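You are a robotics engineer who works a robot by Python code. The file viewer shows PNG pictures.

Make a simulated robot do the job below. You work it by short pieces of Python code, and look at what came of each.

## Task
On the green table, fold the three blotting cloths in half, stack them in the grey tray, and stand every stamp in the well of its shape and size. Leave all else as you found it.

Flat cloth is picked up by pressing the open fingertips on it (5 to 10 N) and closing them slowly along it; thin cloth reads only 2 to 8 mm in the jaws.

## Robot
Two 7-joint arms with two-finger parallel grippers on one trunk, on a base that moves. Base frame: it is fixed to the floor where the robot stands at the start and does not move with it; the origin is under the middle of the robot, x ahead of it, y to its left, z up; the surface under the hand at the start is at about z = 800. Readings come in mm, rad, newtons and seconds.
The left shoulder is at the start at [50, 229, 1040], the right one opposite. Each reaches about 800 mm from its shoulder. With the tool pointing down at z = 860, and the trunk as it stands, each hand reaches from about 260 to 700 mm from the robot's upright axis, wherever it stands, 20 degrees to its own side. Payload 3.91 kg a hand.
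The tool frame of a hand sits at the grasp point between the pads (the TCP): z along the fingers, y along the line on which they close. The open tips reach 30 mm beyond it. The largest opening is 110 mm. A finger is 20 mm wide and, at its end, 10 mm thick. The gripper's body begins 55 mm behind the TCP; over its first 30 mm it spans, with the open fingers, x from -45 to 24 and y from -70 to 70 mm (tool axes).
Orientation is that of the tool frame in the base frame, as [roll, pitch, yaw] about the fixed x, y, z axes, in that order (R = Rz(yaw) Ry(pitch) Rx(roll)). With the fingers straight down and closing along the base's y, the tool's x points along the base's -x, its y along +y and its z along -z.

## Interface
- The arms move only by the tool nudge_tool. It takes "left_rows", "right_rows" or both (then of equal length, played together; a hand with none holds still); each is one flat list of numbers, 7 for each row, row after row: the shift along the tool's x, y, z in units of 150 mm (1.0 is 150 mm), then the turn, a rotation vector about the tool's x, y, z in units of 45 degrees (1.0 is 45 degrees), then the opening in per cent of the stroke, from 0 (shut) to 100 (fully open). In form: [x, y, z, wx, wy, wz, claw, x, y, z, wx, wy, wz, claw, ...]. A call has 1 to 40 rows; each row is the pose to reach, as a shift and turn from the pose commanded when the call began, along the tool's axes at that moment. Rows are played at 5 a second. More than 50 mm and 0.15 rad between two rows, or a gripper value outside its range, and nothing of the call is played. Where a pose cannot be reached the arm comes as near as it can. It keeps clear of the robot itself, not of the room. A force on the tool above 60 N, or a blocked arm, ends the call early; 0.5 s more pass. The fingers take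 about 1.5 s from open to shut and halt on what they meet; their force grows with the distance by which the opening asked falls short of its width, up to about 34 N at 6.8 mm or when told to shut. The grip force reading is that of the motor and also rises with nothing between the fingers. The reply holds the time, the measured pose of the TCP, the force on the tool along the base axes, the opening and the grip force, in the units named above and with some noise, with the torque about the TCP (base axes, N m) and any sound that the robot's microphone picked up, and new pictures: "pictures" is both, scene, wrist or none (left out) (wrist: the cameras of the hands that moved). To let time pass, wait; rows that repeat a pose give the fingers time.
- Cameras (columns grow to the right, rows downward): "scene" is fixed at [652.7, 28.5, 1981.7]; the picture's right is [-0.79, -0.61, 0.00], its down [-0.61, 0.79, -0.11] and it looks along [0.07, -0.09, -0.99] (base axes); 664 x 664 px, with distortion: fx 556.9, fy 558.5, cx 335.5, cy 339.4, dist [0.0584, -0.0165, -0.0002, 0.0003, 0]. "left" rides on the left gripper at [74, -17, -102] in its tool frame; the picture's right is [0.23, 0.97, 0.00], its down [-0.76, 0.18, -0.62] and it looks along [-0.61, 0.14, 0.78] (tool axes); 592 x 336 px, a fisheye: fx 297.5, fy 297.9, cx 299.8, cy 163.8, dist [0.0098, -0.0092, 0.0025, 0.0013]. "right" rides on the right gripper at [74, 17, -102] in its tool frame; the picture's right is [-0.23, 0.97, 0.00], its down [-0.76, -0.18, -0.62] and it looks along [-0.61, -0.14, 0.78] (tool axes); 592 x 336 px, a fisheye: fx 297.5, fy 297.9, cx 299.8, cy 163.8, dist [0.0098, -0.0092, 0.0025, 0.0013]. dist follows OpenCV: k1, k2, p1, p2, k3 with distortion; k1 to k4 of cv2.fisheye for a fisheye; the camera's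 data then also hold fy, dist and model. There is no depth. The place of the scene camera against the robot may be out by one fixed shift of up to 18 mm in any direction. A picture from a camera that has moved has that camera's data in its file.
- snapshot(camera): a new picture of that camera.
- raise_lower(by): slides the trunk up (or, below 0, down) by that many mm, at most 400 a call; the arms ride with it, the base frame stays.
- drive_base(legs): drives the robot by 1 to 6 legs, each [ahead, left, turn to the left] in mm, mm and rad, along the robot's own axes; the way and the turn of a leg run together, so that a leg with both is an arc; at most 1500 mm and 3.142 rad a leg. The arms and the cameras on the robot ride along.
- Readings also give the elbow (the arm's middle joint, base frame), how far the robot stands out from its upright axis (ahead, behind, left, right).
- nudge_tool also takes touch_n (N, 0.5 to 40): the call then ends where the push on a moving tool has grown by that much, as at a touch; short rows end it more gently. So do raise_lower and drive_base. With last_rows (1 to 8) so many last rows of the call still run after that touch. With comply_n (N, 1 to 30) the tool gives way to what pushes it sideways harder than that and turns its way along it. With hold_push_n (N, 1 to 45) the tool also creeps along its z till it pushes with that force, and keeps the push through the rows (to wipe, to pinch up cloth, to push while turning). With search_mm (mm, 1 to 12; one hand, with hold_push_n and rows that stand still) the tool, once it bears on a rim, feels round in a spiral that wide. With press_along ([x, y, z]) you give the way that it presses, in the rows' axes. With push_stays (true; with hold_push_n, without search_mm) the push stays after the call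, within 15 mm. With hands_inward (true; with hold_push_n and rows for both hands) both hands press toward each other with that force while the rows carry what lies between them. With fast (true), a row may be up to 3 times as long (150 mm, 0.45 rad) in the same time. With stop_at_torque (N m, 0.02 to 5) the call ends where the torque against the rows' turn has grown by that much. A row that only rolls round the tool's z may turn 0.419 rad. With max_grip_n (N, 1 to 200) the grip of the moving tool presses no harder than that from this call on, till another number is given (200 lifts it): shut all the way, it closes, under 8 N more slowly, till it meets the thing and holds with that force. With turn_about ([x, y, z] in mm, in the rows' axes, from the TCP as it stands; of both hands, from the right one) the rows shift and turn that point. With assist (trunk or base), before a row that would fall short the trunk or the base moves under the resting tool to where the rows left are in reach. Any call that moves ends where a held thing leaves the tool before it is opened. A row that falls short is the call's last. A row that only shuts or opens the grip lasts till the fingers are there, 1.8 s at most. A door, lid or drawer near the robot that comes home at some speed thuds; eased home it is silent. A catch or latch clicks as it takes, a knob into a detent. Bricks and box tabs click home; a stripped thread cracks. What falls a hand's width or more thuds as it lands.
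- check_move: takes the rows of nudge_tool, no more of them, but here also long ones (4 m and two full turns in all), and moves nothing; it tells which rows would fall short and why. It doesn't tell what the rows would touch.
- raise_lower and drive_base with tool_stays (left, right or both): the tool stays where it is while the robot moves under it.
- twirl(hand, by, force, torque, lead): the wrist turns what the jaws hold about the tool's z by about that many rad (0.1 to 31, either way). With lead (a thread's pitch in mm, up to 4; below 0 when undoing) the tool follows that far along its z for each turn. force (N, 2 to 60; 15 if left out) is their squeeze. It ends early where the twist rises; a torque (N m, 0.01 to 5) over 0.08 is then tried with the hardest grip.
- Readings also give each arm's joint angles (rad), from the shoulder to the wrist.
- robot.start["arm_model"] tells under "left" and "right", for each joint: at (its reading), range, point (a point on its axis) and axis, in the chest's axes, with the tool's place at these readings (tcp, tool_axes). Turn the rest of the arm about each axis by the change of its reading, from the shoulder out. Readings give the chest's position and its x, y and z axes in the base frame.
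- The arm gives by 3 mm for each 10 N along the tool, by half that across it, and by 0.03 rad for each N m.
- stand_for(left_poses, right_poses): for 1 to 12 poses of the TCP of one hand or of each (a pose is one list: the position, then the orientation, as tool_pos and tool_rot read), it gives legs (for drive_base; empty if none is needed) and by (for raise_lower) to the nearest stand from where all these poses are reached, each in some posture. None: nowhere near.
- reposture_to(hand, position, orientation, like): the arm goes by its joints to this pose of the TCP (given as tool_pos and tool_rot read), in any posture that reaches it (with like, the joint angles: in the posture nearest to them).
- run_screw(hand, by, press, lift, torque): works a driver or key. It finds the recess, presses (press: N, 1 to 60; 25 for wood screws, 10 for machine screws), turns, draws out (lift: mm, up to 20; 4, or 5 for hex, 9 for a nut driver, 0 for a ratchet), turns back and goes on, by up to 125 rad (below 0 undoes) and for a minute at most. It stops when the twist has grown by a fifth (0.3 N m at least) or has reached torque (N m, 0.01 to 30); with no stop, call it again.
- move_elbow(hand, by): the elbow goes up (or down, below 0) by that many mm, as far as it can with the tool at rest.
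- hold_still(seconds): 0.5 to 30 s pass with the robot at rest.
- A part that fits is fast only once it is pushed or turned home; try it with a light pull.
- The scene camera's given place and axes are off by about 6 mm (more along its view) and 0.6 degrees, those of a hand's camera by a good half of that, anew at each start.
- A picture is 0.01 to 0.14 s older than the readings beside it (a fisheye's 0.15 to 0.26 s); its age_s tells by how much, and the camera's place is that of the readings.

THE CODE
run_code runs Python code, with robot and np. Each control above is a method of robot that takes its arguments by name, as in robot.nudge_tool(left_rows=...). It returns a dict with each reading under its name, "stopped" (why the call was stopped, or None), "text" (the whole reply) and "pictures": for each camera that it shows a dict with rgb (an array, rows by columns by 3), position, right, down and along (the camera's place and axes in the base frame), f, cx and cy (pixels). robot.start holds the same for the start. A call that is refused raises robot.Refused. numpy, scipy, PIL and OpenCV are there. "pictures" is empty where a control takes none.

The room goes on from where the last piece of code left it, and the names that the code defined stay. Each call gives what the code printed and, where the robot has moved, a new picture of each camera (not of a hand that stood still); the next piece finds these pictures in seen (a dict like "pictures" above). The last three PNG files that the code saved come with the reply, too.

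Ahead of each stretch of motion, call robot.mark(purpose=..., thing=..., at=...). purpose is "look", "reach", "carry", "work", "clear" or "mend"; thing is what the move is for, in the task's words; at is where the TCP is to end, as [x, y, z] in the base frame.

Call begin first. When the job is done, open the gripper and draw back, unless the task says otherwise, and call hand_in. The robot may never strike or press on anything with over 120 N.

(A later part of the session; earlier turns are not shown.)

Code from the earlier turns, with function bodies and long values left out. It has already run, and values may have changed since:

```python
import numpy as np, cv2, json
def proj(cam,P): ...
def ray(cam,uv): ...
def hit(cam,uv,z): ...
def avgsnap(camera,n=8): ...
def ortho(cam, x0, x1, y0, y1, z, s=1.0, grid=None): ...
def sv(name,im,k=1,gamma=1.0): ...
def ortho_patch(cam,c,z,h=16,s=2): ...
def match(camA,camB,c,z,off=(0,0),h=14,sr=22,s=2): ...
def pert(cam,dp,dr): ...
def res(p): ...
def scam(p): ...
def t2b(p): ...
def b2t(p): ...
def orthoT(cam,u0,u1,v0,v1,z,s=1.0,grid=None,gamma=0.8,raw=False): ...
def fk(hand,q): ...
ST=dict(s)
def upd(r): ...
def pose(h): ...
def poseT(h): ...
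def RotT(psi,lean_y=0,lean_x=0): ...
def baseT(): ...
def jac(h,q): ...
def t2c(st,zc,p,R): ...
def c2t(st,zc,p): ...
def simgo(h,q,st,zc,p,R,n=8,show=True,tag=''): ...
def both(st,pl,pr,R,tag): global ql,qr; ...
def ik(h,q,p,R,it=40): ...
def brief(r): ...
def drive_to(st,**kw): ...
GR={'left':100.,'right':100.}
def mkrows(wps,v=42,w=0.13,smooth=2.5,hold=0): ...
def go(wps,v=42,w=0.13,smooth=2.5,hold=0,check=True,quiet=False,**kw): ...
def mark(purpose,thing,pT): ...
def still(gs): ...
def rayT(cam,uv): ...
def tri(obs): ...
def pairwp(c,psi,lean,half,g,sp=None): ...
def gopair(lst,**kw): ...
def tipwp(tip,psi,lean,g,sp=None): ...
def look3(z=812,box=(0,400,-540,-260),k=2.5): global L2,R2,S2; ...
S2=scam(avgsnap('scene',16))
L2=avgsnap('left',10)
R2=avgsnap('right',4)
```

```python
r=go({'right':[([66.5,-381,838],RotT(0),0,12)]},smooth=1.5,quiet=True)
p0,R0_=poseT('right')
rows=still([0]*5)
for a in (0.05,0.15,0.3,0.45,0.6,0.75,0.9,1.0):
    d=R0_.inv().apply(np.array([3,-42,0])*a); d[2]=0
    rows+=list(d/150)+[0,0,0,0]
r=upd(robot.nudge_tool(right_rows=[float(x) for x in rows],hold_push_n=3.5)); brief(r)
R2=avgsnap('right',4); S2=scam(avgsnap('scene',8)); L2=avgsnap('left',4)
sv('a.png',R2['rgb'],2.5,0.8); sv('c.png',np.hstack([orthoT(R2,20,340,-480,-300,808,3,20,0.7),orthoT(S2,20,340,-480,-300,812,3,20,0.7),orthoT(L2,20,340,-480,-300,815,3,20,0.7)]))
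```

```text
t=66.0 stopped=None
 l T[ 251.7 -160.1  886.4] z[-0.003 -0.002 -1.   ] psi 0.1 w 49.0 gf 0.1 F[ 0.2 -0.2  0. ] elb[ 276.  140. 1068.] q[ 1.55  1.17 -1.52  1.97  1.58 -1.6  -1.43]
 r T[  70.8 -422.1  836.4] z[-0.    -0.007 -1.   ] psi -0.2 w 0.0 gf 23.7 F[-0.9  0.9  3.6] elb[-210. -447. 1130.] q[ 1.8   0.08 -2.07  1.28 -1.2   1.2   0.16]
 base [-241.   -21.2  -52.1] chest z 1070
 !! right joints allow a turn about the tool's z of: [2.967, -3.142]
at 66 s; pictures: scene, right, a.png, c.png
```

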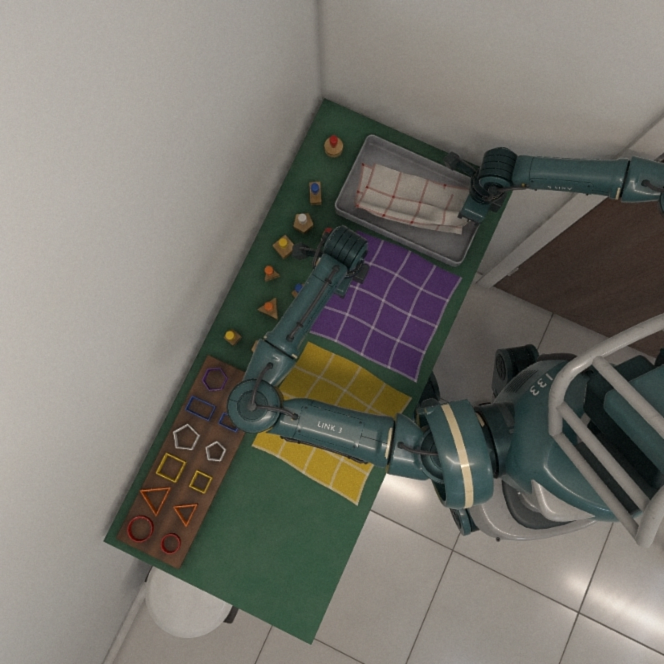

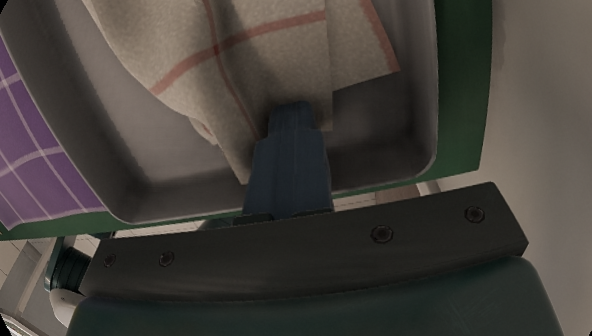

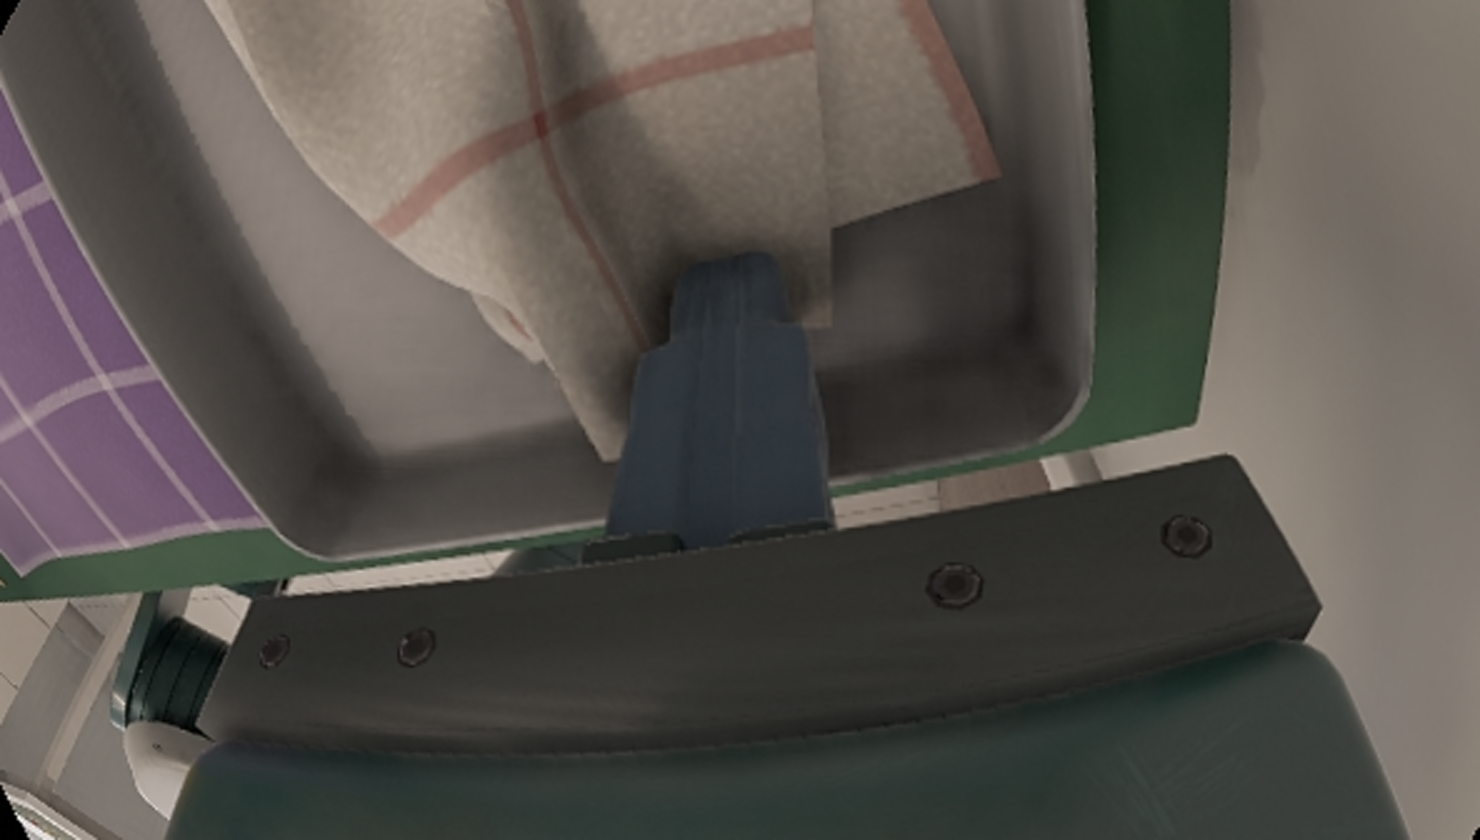

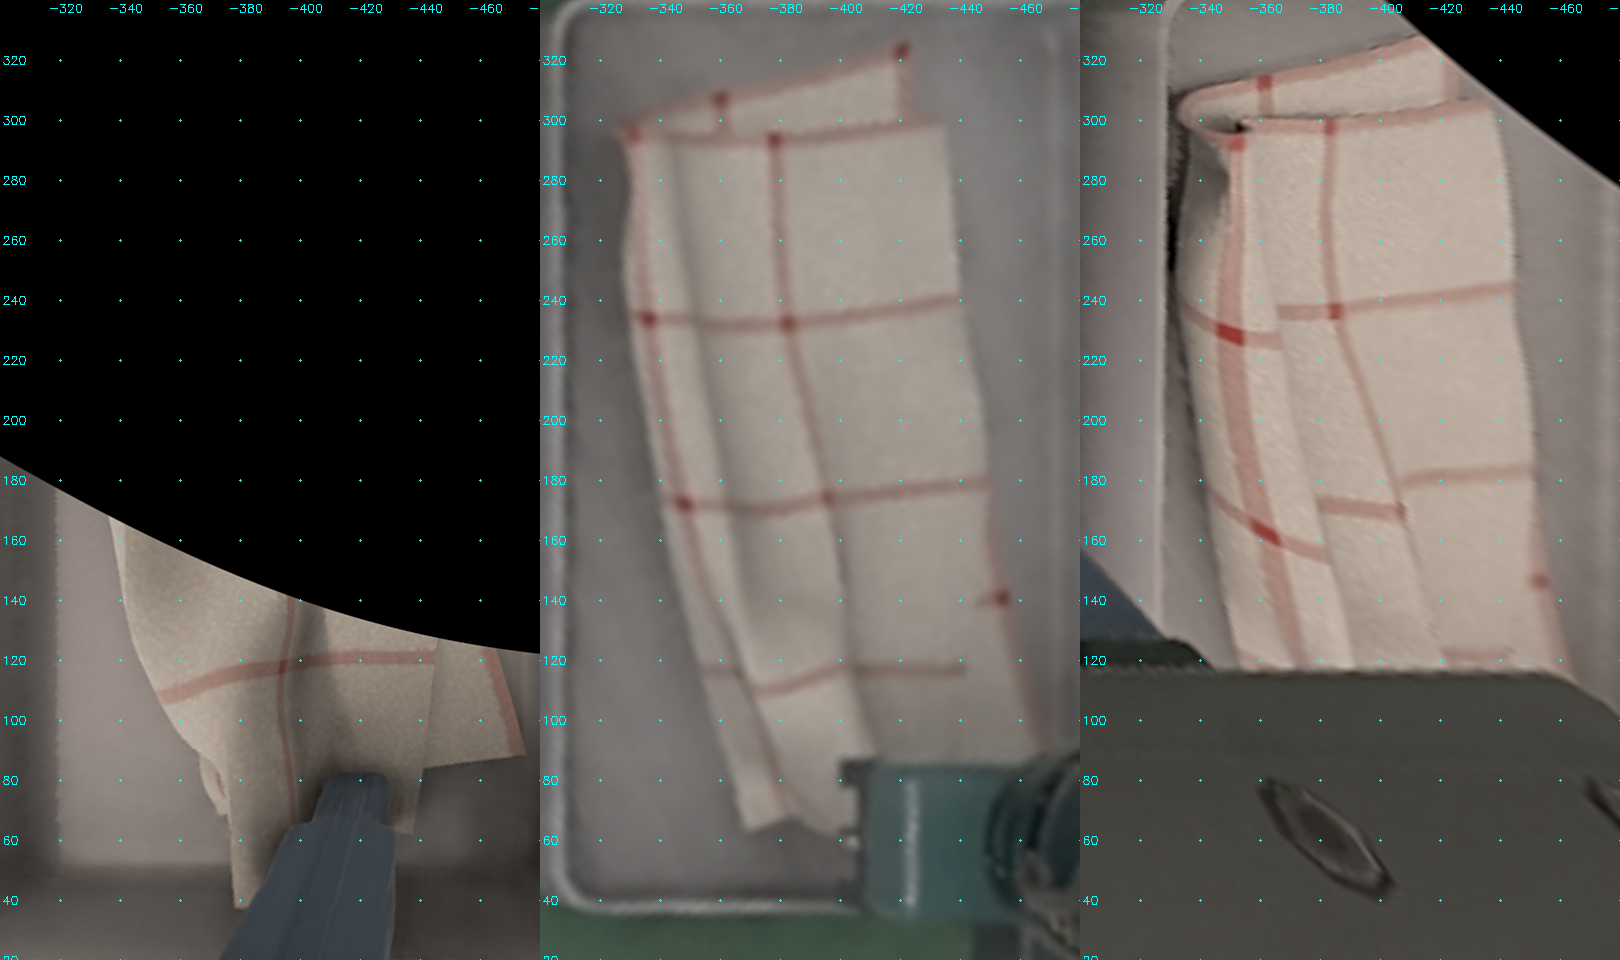

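```python
r=go({'right':[([71,-422,872],RotT(0),0,20),([88,-402,880],RotT(18),36)]},smooth=2)
R2=avgsnap('right',6); S2=scam(avgsnap('scene',8))
sv('a.png',R2['rgb'],2.5,0.8); sv('c.png',np.hstack([orthoT(R2,40,170,-490,-330,811,5,10,0.7),orthoT(S2,40,170,-490,-330,811,5,10,0.7)]))
```

```text
rows 6
t=67.8 stopped=None
 l T[ 251.8 -160.3  886.4] z[-0.003 -0.002 -1.   ] psi 0.1 w 49.0 gf 0.1 F[ 0.2 -0.2 -0.1] elb[ 276.  140. 1068.] q[ 1.55  1.17 -1.52  1.97  1.58 -1.6  -1.43]
 r T[  86.8 -402.3  878.6] z[-0.002  0.001 -1.   ] psi 18.4 w 39.7 gf 0.0 F[ 0.1  0.3 -0.1] elb[-202. -437. 1142.] q[ 1.83  0.05 -1.98  1.25 -1.18  1.3  -0.14]
 base [-240.9  -21.3  -52.1] chest z 1070
 !! right joints allow a turn about the tool's z of: [3.316, -2.793]
at 68 s; pictures: scene, right, a.png, c.png
```

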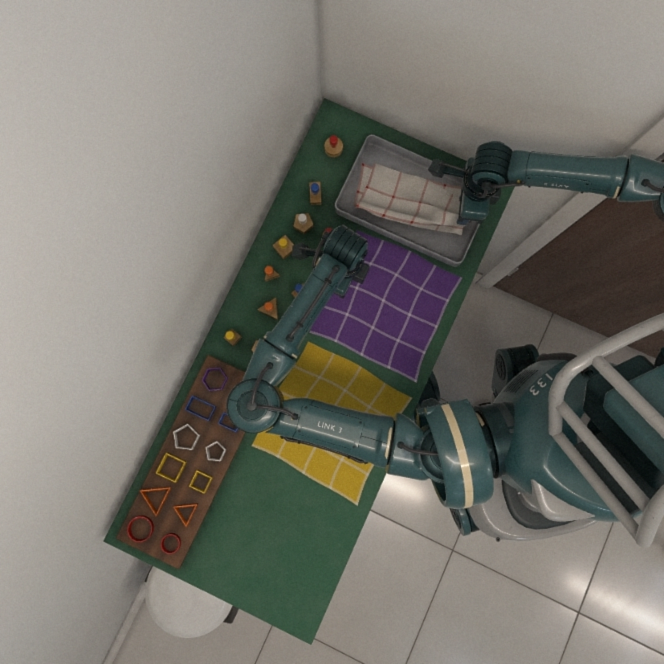

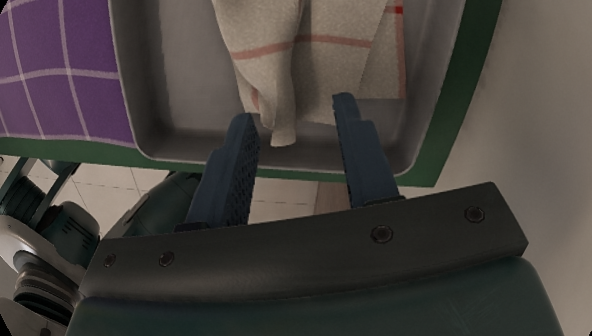

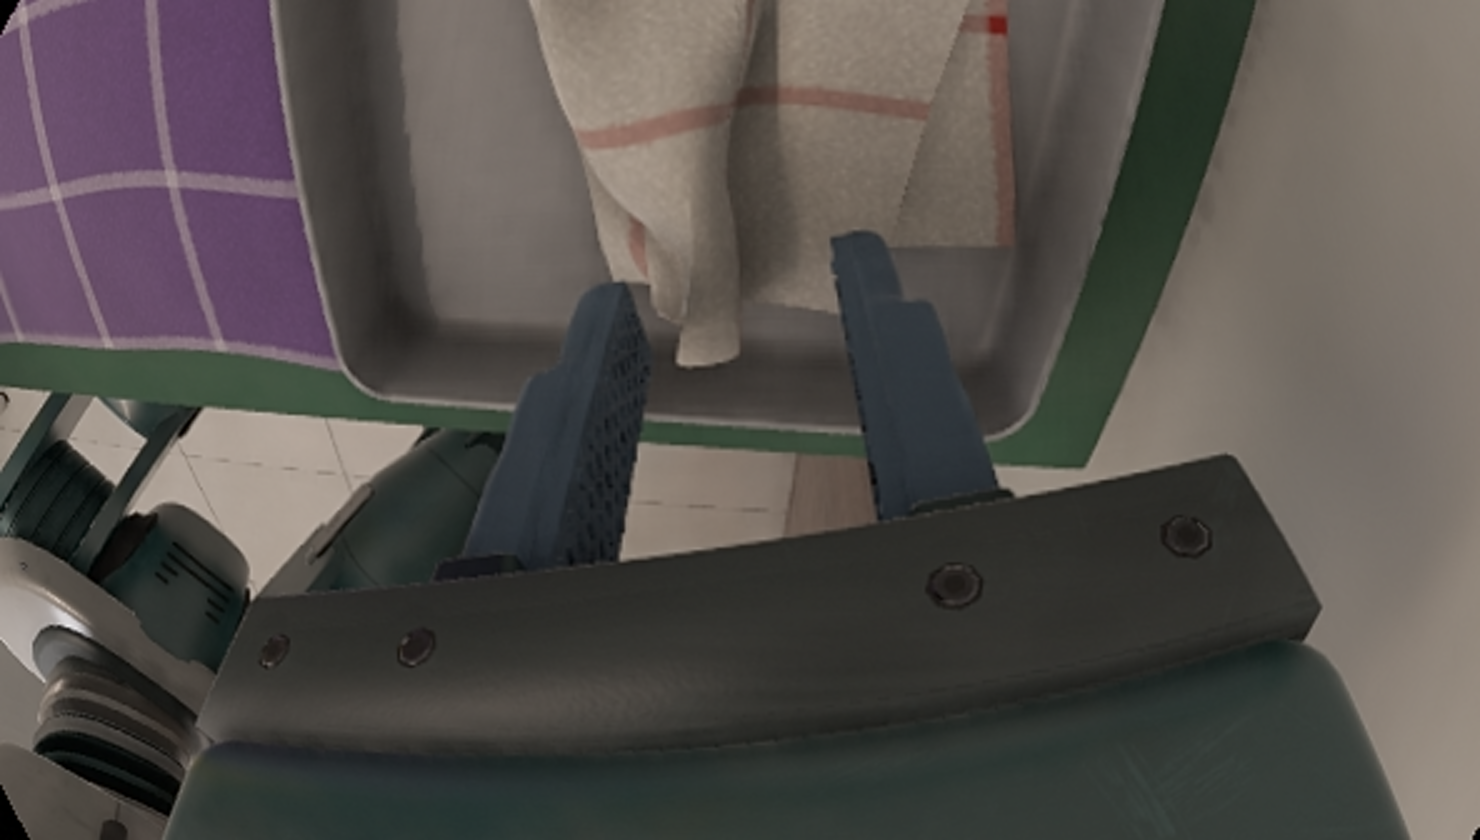

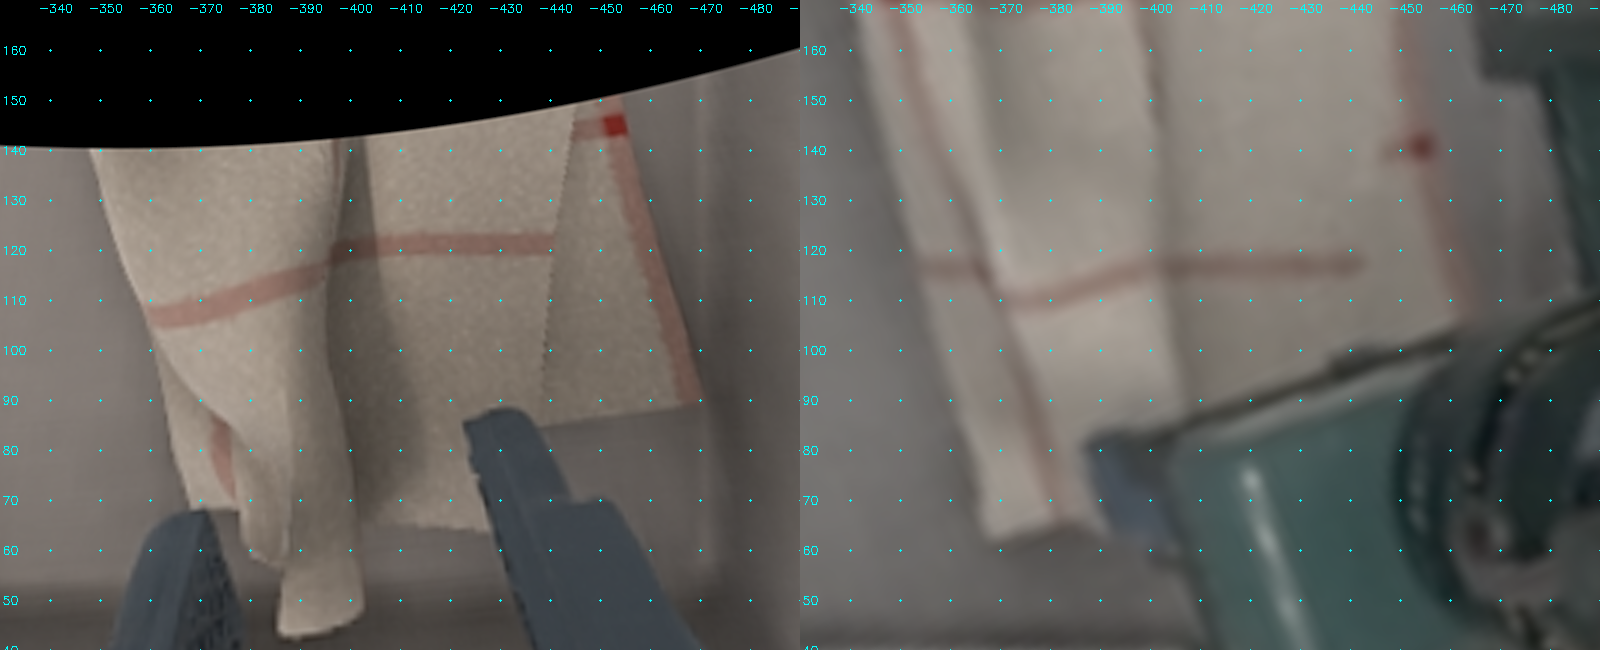

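```python
r=go({'right':[([86.7,-397.6,868],RotT(18),36,15),([86.7,-397.6,843],RotT(18),36,15)]},smooth=2,quiet=True)
p0,R0_=poseT('right')
rows=still([36]*6)
dT=R0_.inv().apply(np.array([-6,35,0.])); dT[2]=0
for a in (0.1,0.3,0.55,0.8,0.95): rows+=list(dT*a/150)+[0,0,0,36]
for a in np.linspace(1/7,1,7):
    d=dT+np.array([0,21*a,0]); rows+=list(d/150)+[0,0,0,36+38*a]
r=upd(robot.nudge_tool(right_rows=[float(x) for x in rows],hold_push_n=5)); brief(r); GR['right']=74.
R2=avgsnap('right',4); S2=scam(avgsnap('scene',8)); L2=avgsnap('left',4)
sv('a.png',R2['rgb'],2.5,0.8); sv('c.png',np.hstack([orthoT(R2,20,340,-480,-300,810,3,20,0.7),orthoT(S2,20,340,-480,-300,812,3,20,0.7),orthoT(L2,20,340,-480,-300,815,3,20,0.7)]))
```

```text
t=73.0 stopped=None
 l T[ 251.6 -160.   886.6] z[-0.003 -0.002 -1.   ] psi 0.1 w 49.0 gf 0.1 F[ 0.2 -0.5 -0.1] elb[ 276.  140. 1068.] q[ 1.55  1.17 -1.52  1.97  1.58 -1.6  -1.43]
 r T[  87.6 -381.9  836.2] z[ 0.003 -0.004 -1.   ] psi 17.8 w 80.9 gf 0.0 F[0.  1.1 4.6] elb[-192. -435. 1123.] q[ 1.77  0.02 -2.01  1.28 -1.24  1.22 -0.05]
 base [-241.   -21.   -52.1] chest z 1070
 !! right joints allow a turn about the tool's z of: [3.316, -2.967]
at 73 s; pictures: scene, right, a.png, c.png
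```

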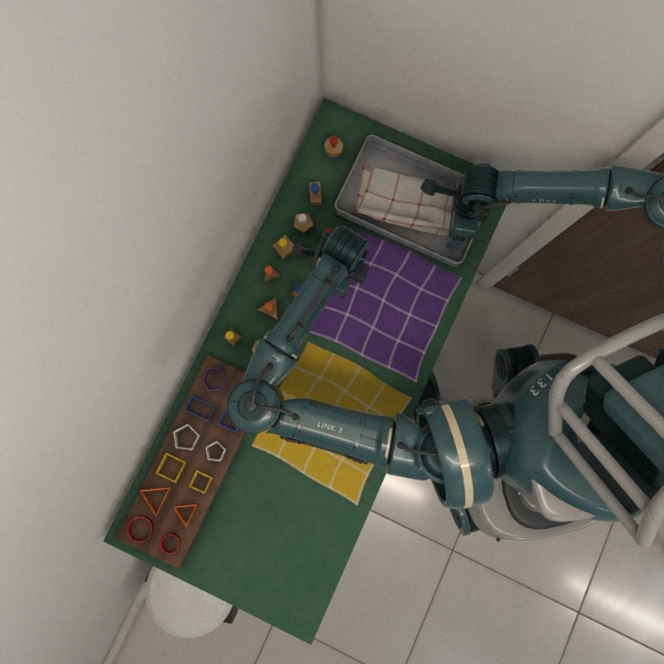

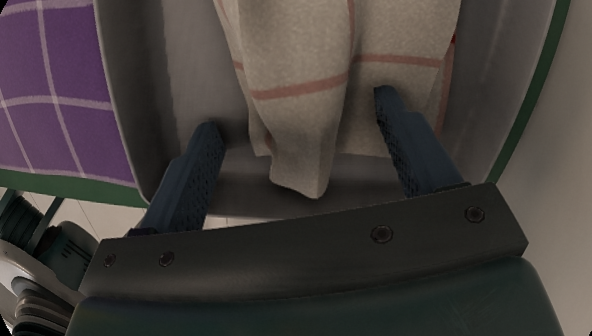

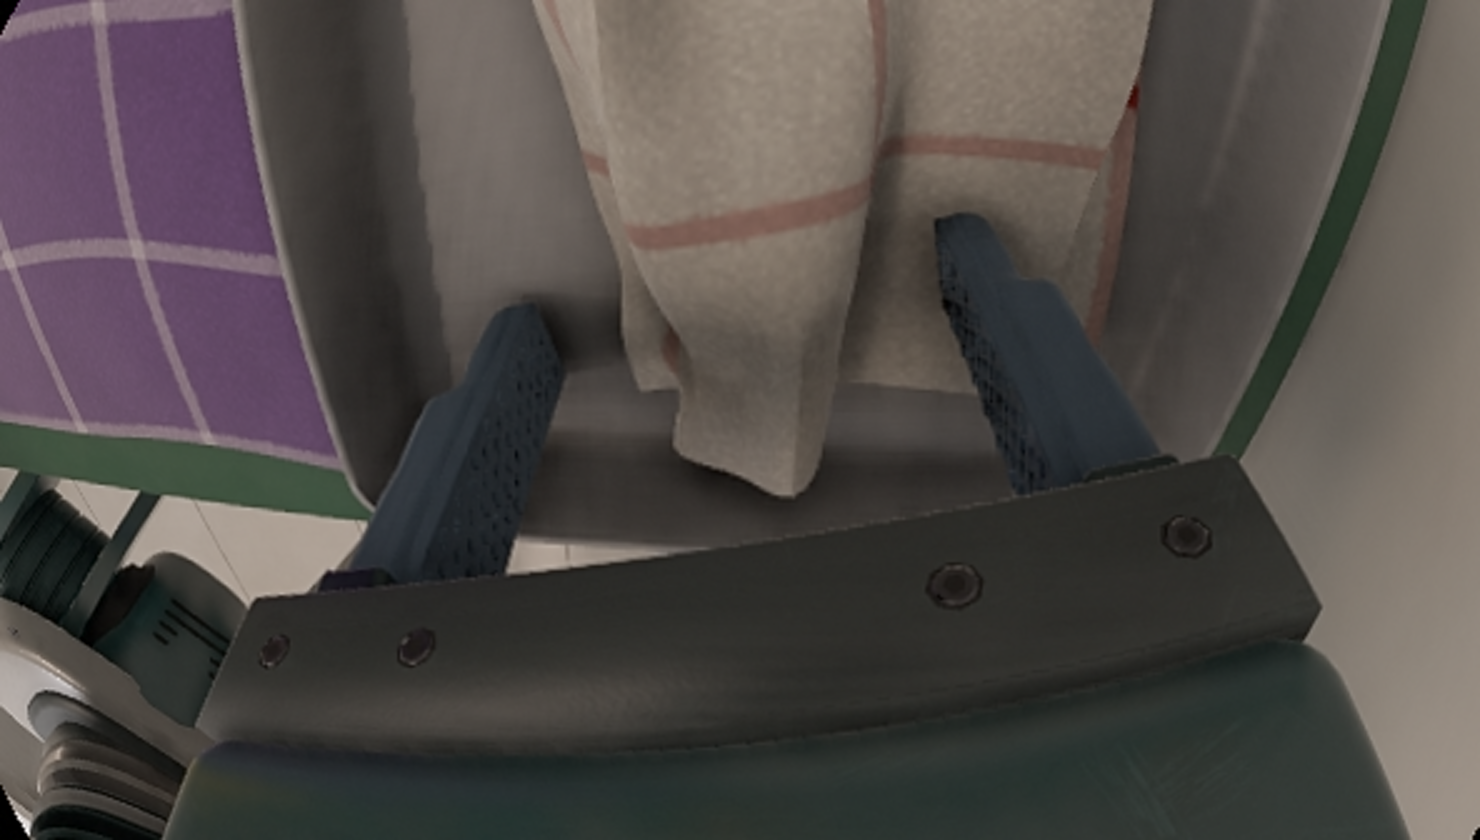

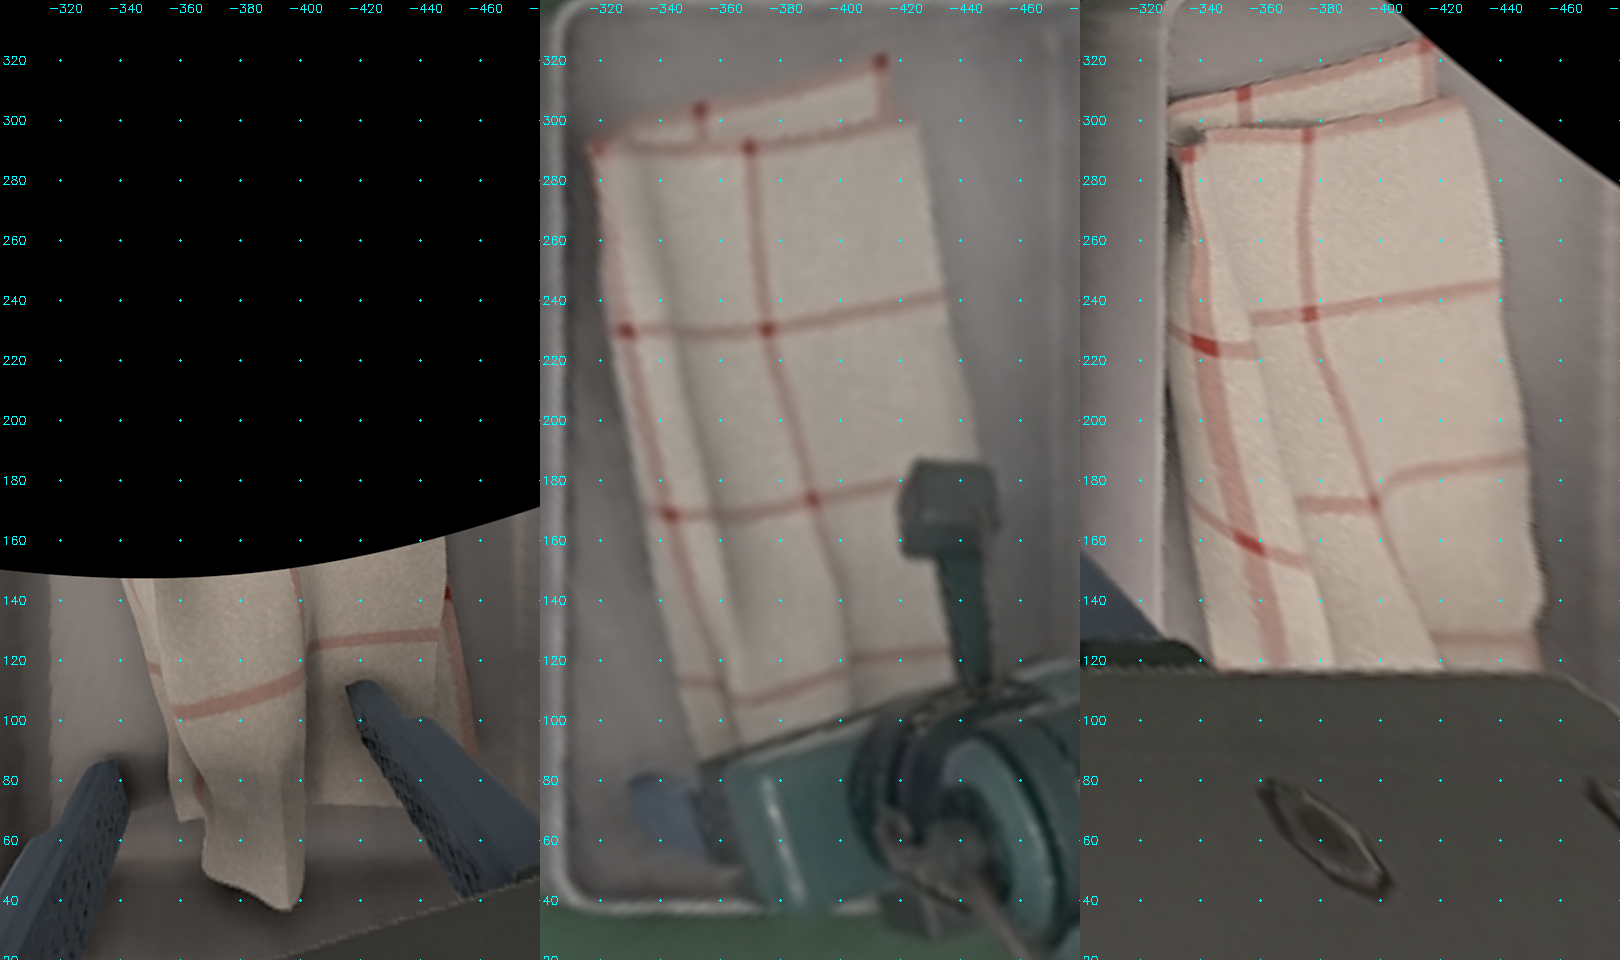

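```python
mark('reach','purple blotting cloth',[48,-168,833])
r=go({'right':[([87.6,-382,905],RotT(17),74,25),([55,-200,915],RotT(2),46),([48,-168,885],RotT(0),46,25)]},smooth=2.5)
R2=avgsnap('right',6); S2=scam(avgsnap('scene',8)); L2=avgsnap('left',6)
sv('a.png',np.vstack([orthoT(L2,190,300,-300,-20,805,5,10,0.7),orthoT(R2,10,110,-300,-20,802,5,10,0.7)])); sv('c.png',orthoT(S2,20,340,-480,-300,812,3,20,0.7))
```

```text
rows 12
t=75.7 stopped=None
 l T[ 251.7 -160.2  886.4] z[-0.003 -0.002 -1.   ] psi 0.1 w 49.0 gf 0.0 F[ 0.1  0.1 -0.1] elb[ 276.  140. 1068.] q[ 1.55  1.17 -1.53  1.97  1.58 -1.6  -1.43]
 r T[  47.9 -168.7  883.8] z[-0.002  0.004 -1.   ] psi 0.1 w 51.7 gf 0.1 F[-0.2  0.2  0.1] elb[-153. -359. 1193.] q[ 2.02 -0.24 -1.9   1.66 -1.13  1.13  0.82]
 base [-240.9  -21.4  -52.1] chest z 1070
 !! right joints allow a turn about the tool's z of: [1.571, -3.84]
at 76 s; pictures: scene, right, a.png, c.png
```

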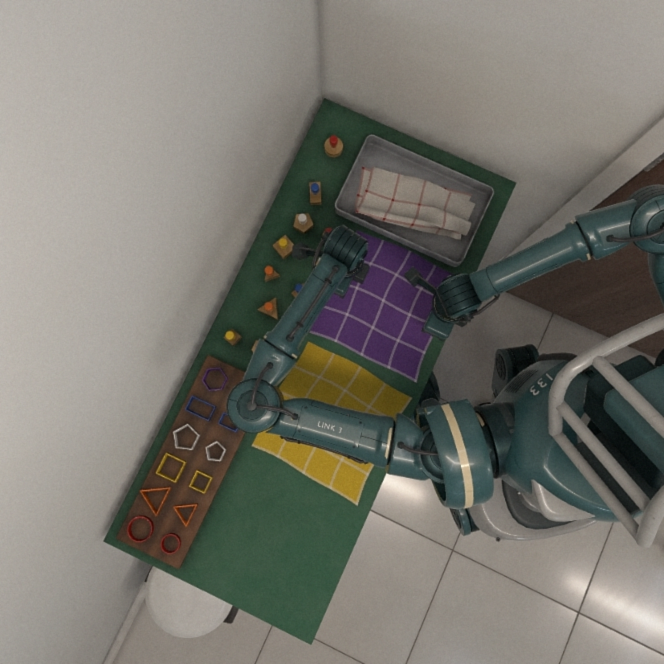

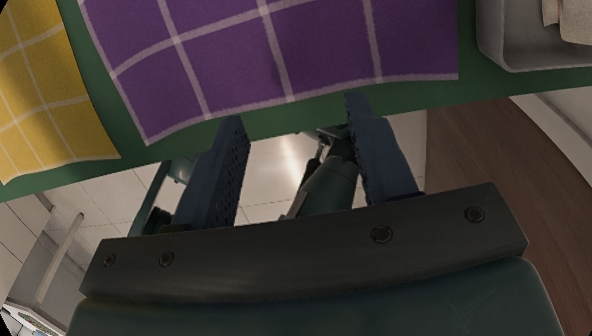

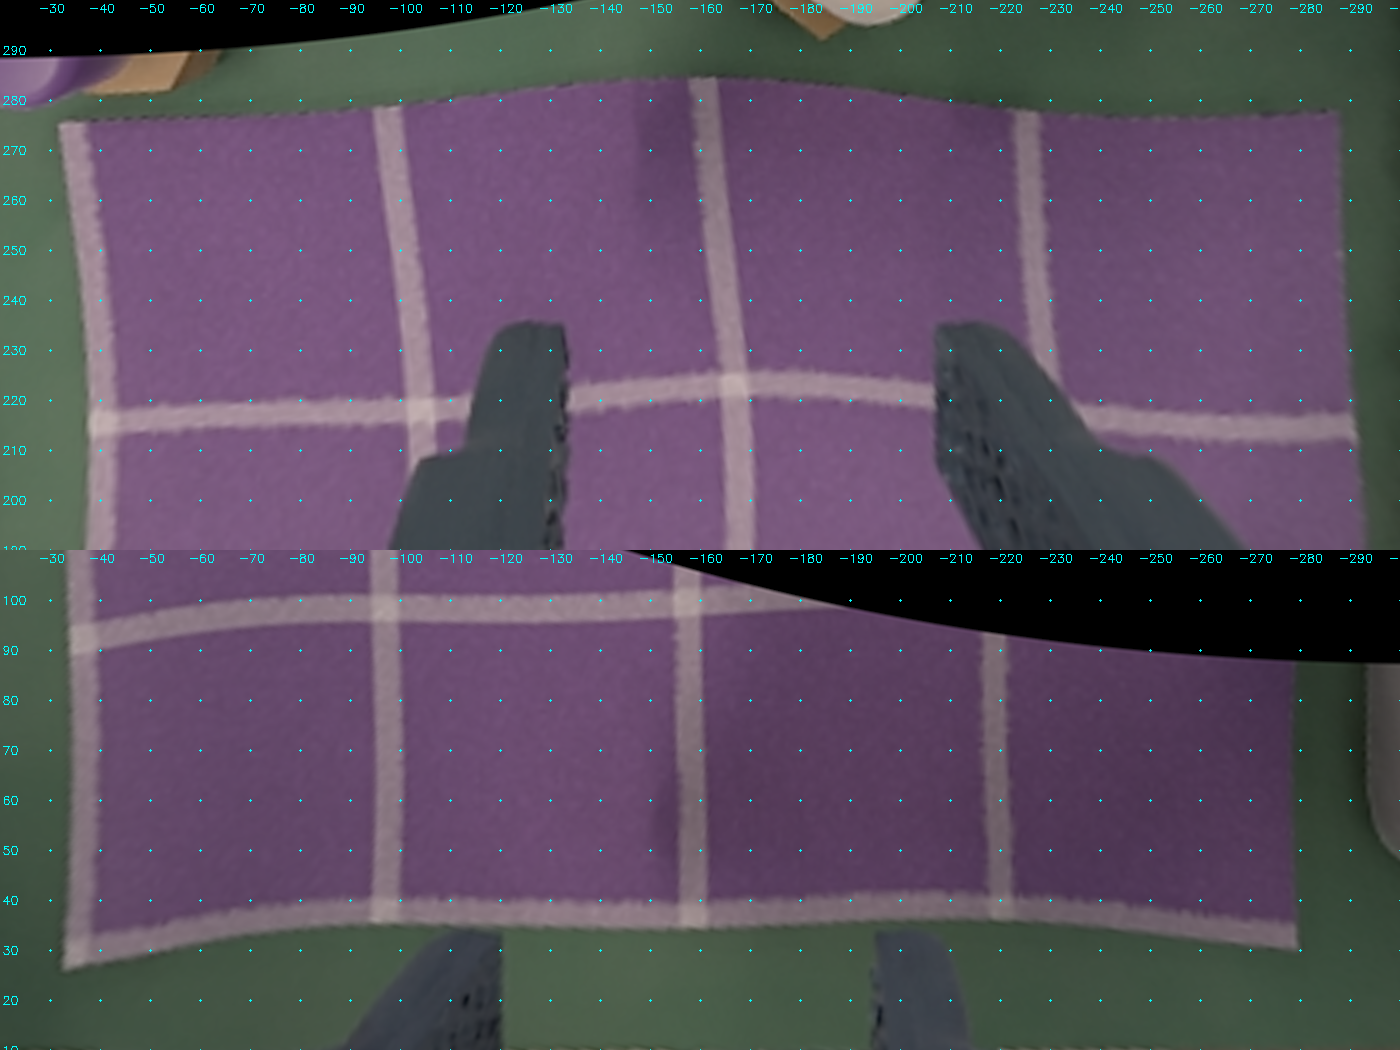

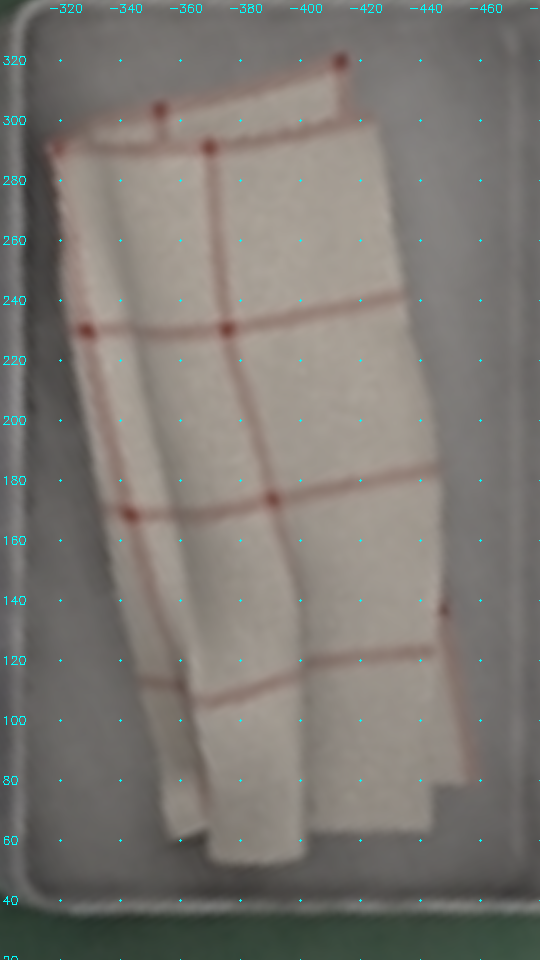

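```python
def pinch(g0=46,push=7,step=4.6):
    gs=[g0]*5+list(np.arange(g0-step,0.1,-step))+[0,0]
    for k in range(4):
        r=upd(robot.nudge_tool(left_rows=still(gs),right_rows=still(gs),hold_push_n=push)); brief(r)
        if not r['stopped']: break
        g=min(ST['left_width'],ST['right_width'])/1.1
        gs=([g]*2+list(np.arange(g-step,0.1,-step)) if g>9 else [])+[0,0]
    GR['left']=GR['right']=0.
r=go({'left':[([263,-167.4,858],RotT(0),46,22),([263,-167.4,837],RotT(0),46,15)],'right':[([55.3,-167.2,856],RotT(0),46,22),([55.3,-167.2,835],RotT(0),46,15)]},smooth=2,quiet=True)
mark('work','purple blotting cloth',[159,-167,995])
pinch()
L2=avgsnap('left',6); R2=avgsnap('right',6)
sv('a.png',L2['rgb'][0:240,120:500],3.5,0.7); sv('b.png',R2['rgb'][0:230,100:480],3.5,0.7)
```

```text
t=87.0 stopped=None
 l T[ 262.9 -165.5  833.6] z[ 0.003  0.009 -1.   ] psi -0.3 w 2.5 gf 34.1 F[-1.2  2.9  6.9] elb[ 277.  132. 1051.] q[ 1.44  1.13 -1.56  1.9   1.48 -1.49 -1.46]
 r T[  55.2 -166.   832.1] z[ 0.007  0.003 -1.   ] psi 0.0 w 4.8 gf 4.5 F[1.7 2.1 6.8] elb[-135. -351. 1164.] q[ 1.93 -0.3  -1.99  1.62 -1.21  1.05  0.84]
 base [-241.7  -20.7  -52.1] chest z 1070
 !! left joints allow a turn about the tool's z of: [1.396, -4.363]
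 !! right joints allow a turn about the tool's z of: [1.396, -3.84]
at 87 s; pictures: scene, right, left, a.png, b.png
```

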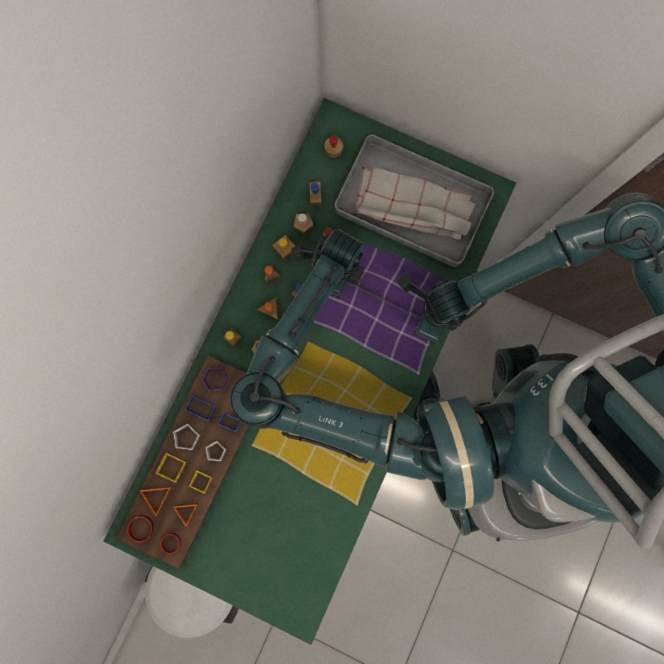

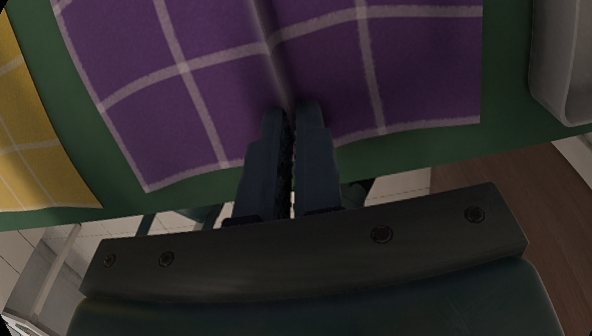

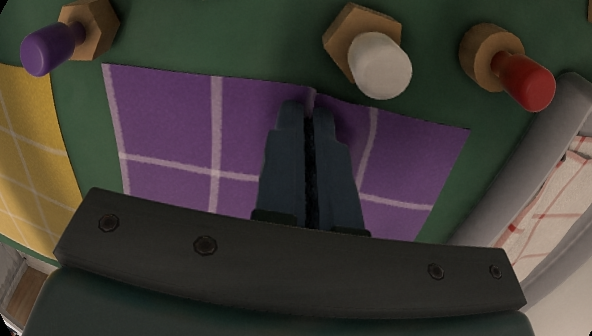

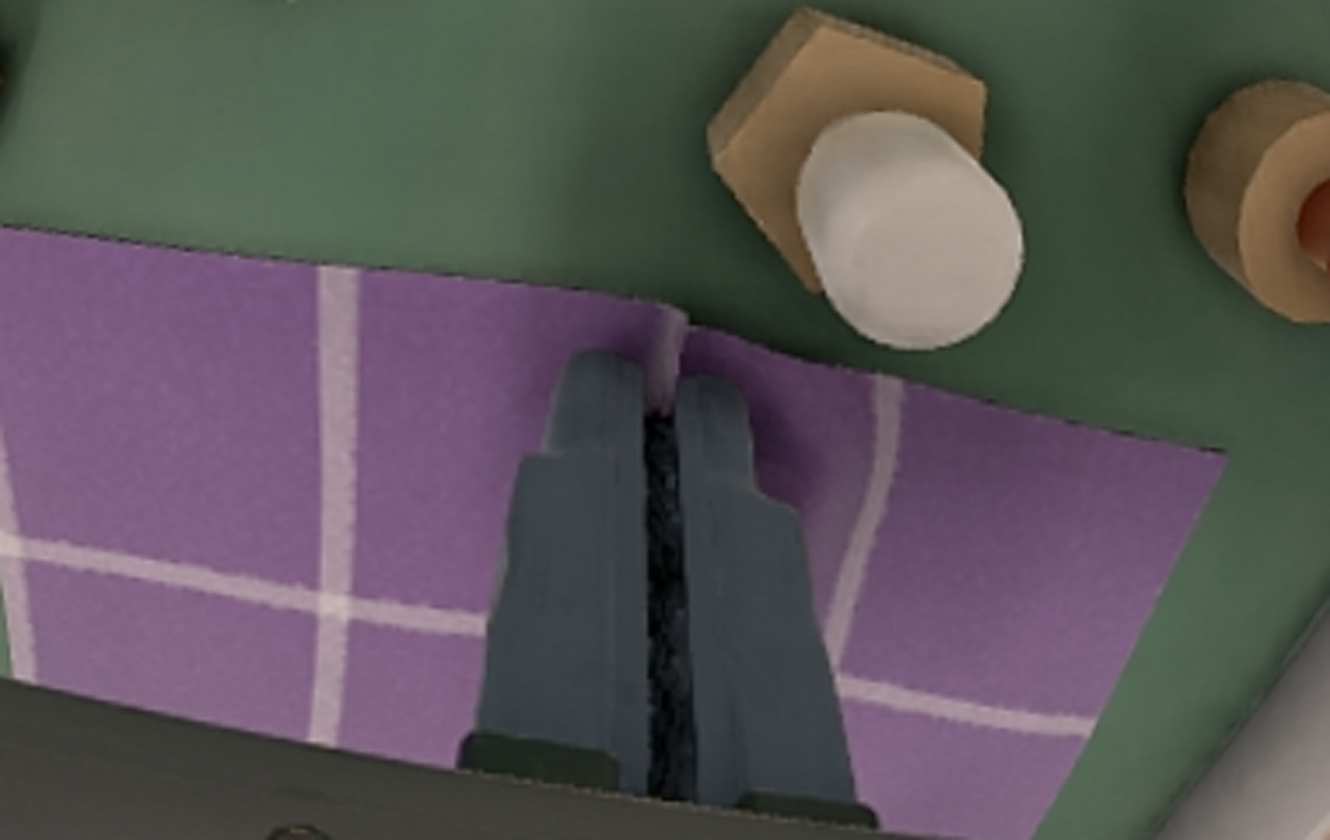

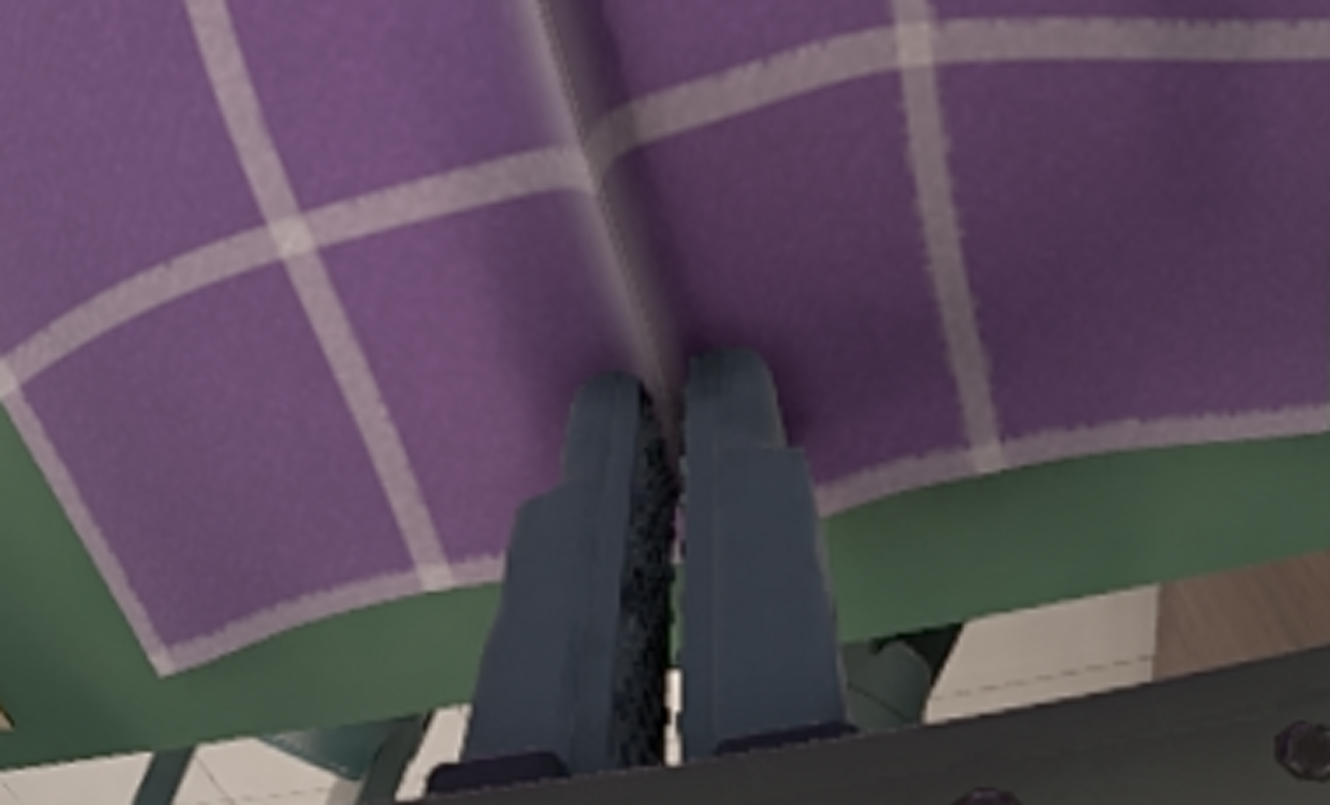

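```python
HF=103.8
r=gopair([pairwp([159,-167,830],0,0,HF,0,15),pairwp([159,-167,945],0,0,HF,0,28),pairwp([165,-200,985],0,2,HF,0,28)],smooth=2.5)
look3(900,(0,400,-400,-100))
```

```text
rows 11
t=90.2 stopped=None
 l T[ 270.6 -199.4 1011.3] z[ 0.    -0.036 -0.999] psi 0.1 w 2.5 gf 34.4 F[-0.6 -0.4 -0.2] elb[ 278.   92. 1107.] q[ 1.76  1.   -1.4   1.73  1.73 -1.85 -1.47]
 r T[  62.9 -200.4 1010.7] z[-0.005 -0.039 -0.999] psi -0.1 w 2.3 gf 34.1 F[ 0.5  0.3 -0.3] elb[-183. -361. 1236.] q[ 2.16 -0.15 -1.71  1.5  -0.99  1.44  0.66]
 base [-240.9  -21.3  -52.1] chest z 1069
 !! left joints allow a turn about the tool's z of: [1.396, -4.538]
 !! right joints allow a turn about the tool's z of: [2.618, -3.665]
at 91 s; pictures: scene, right, left, a.png, b.png, c.png
```

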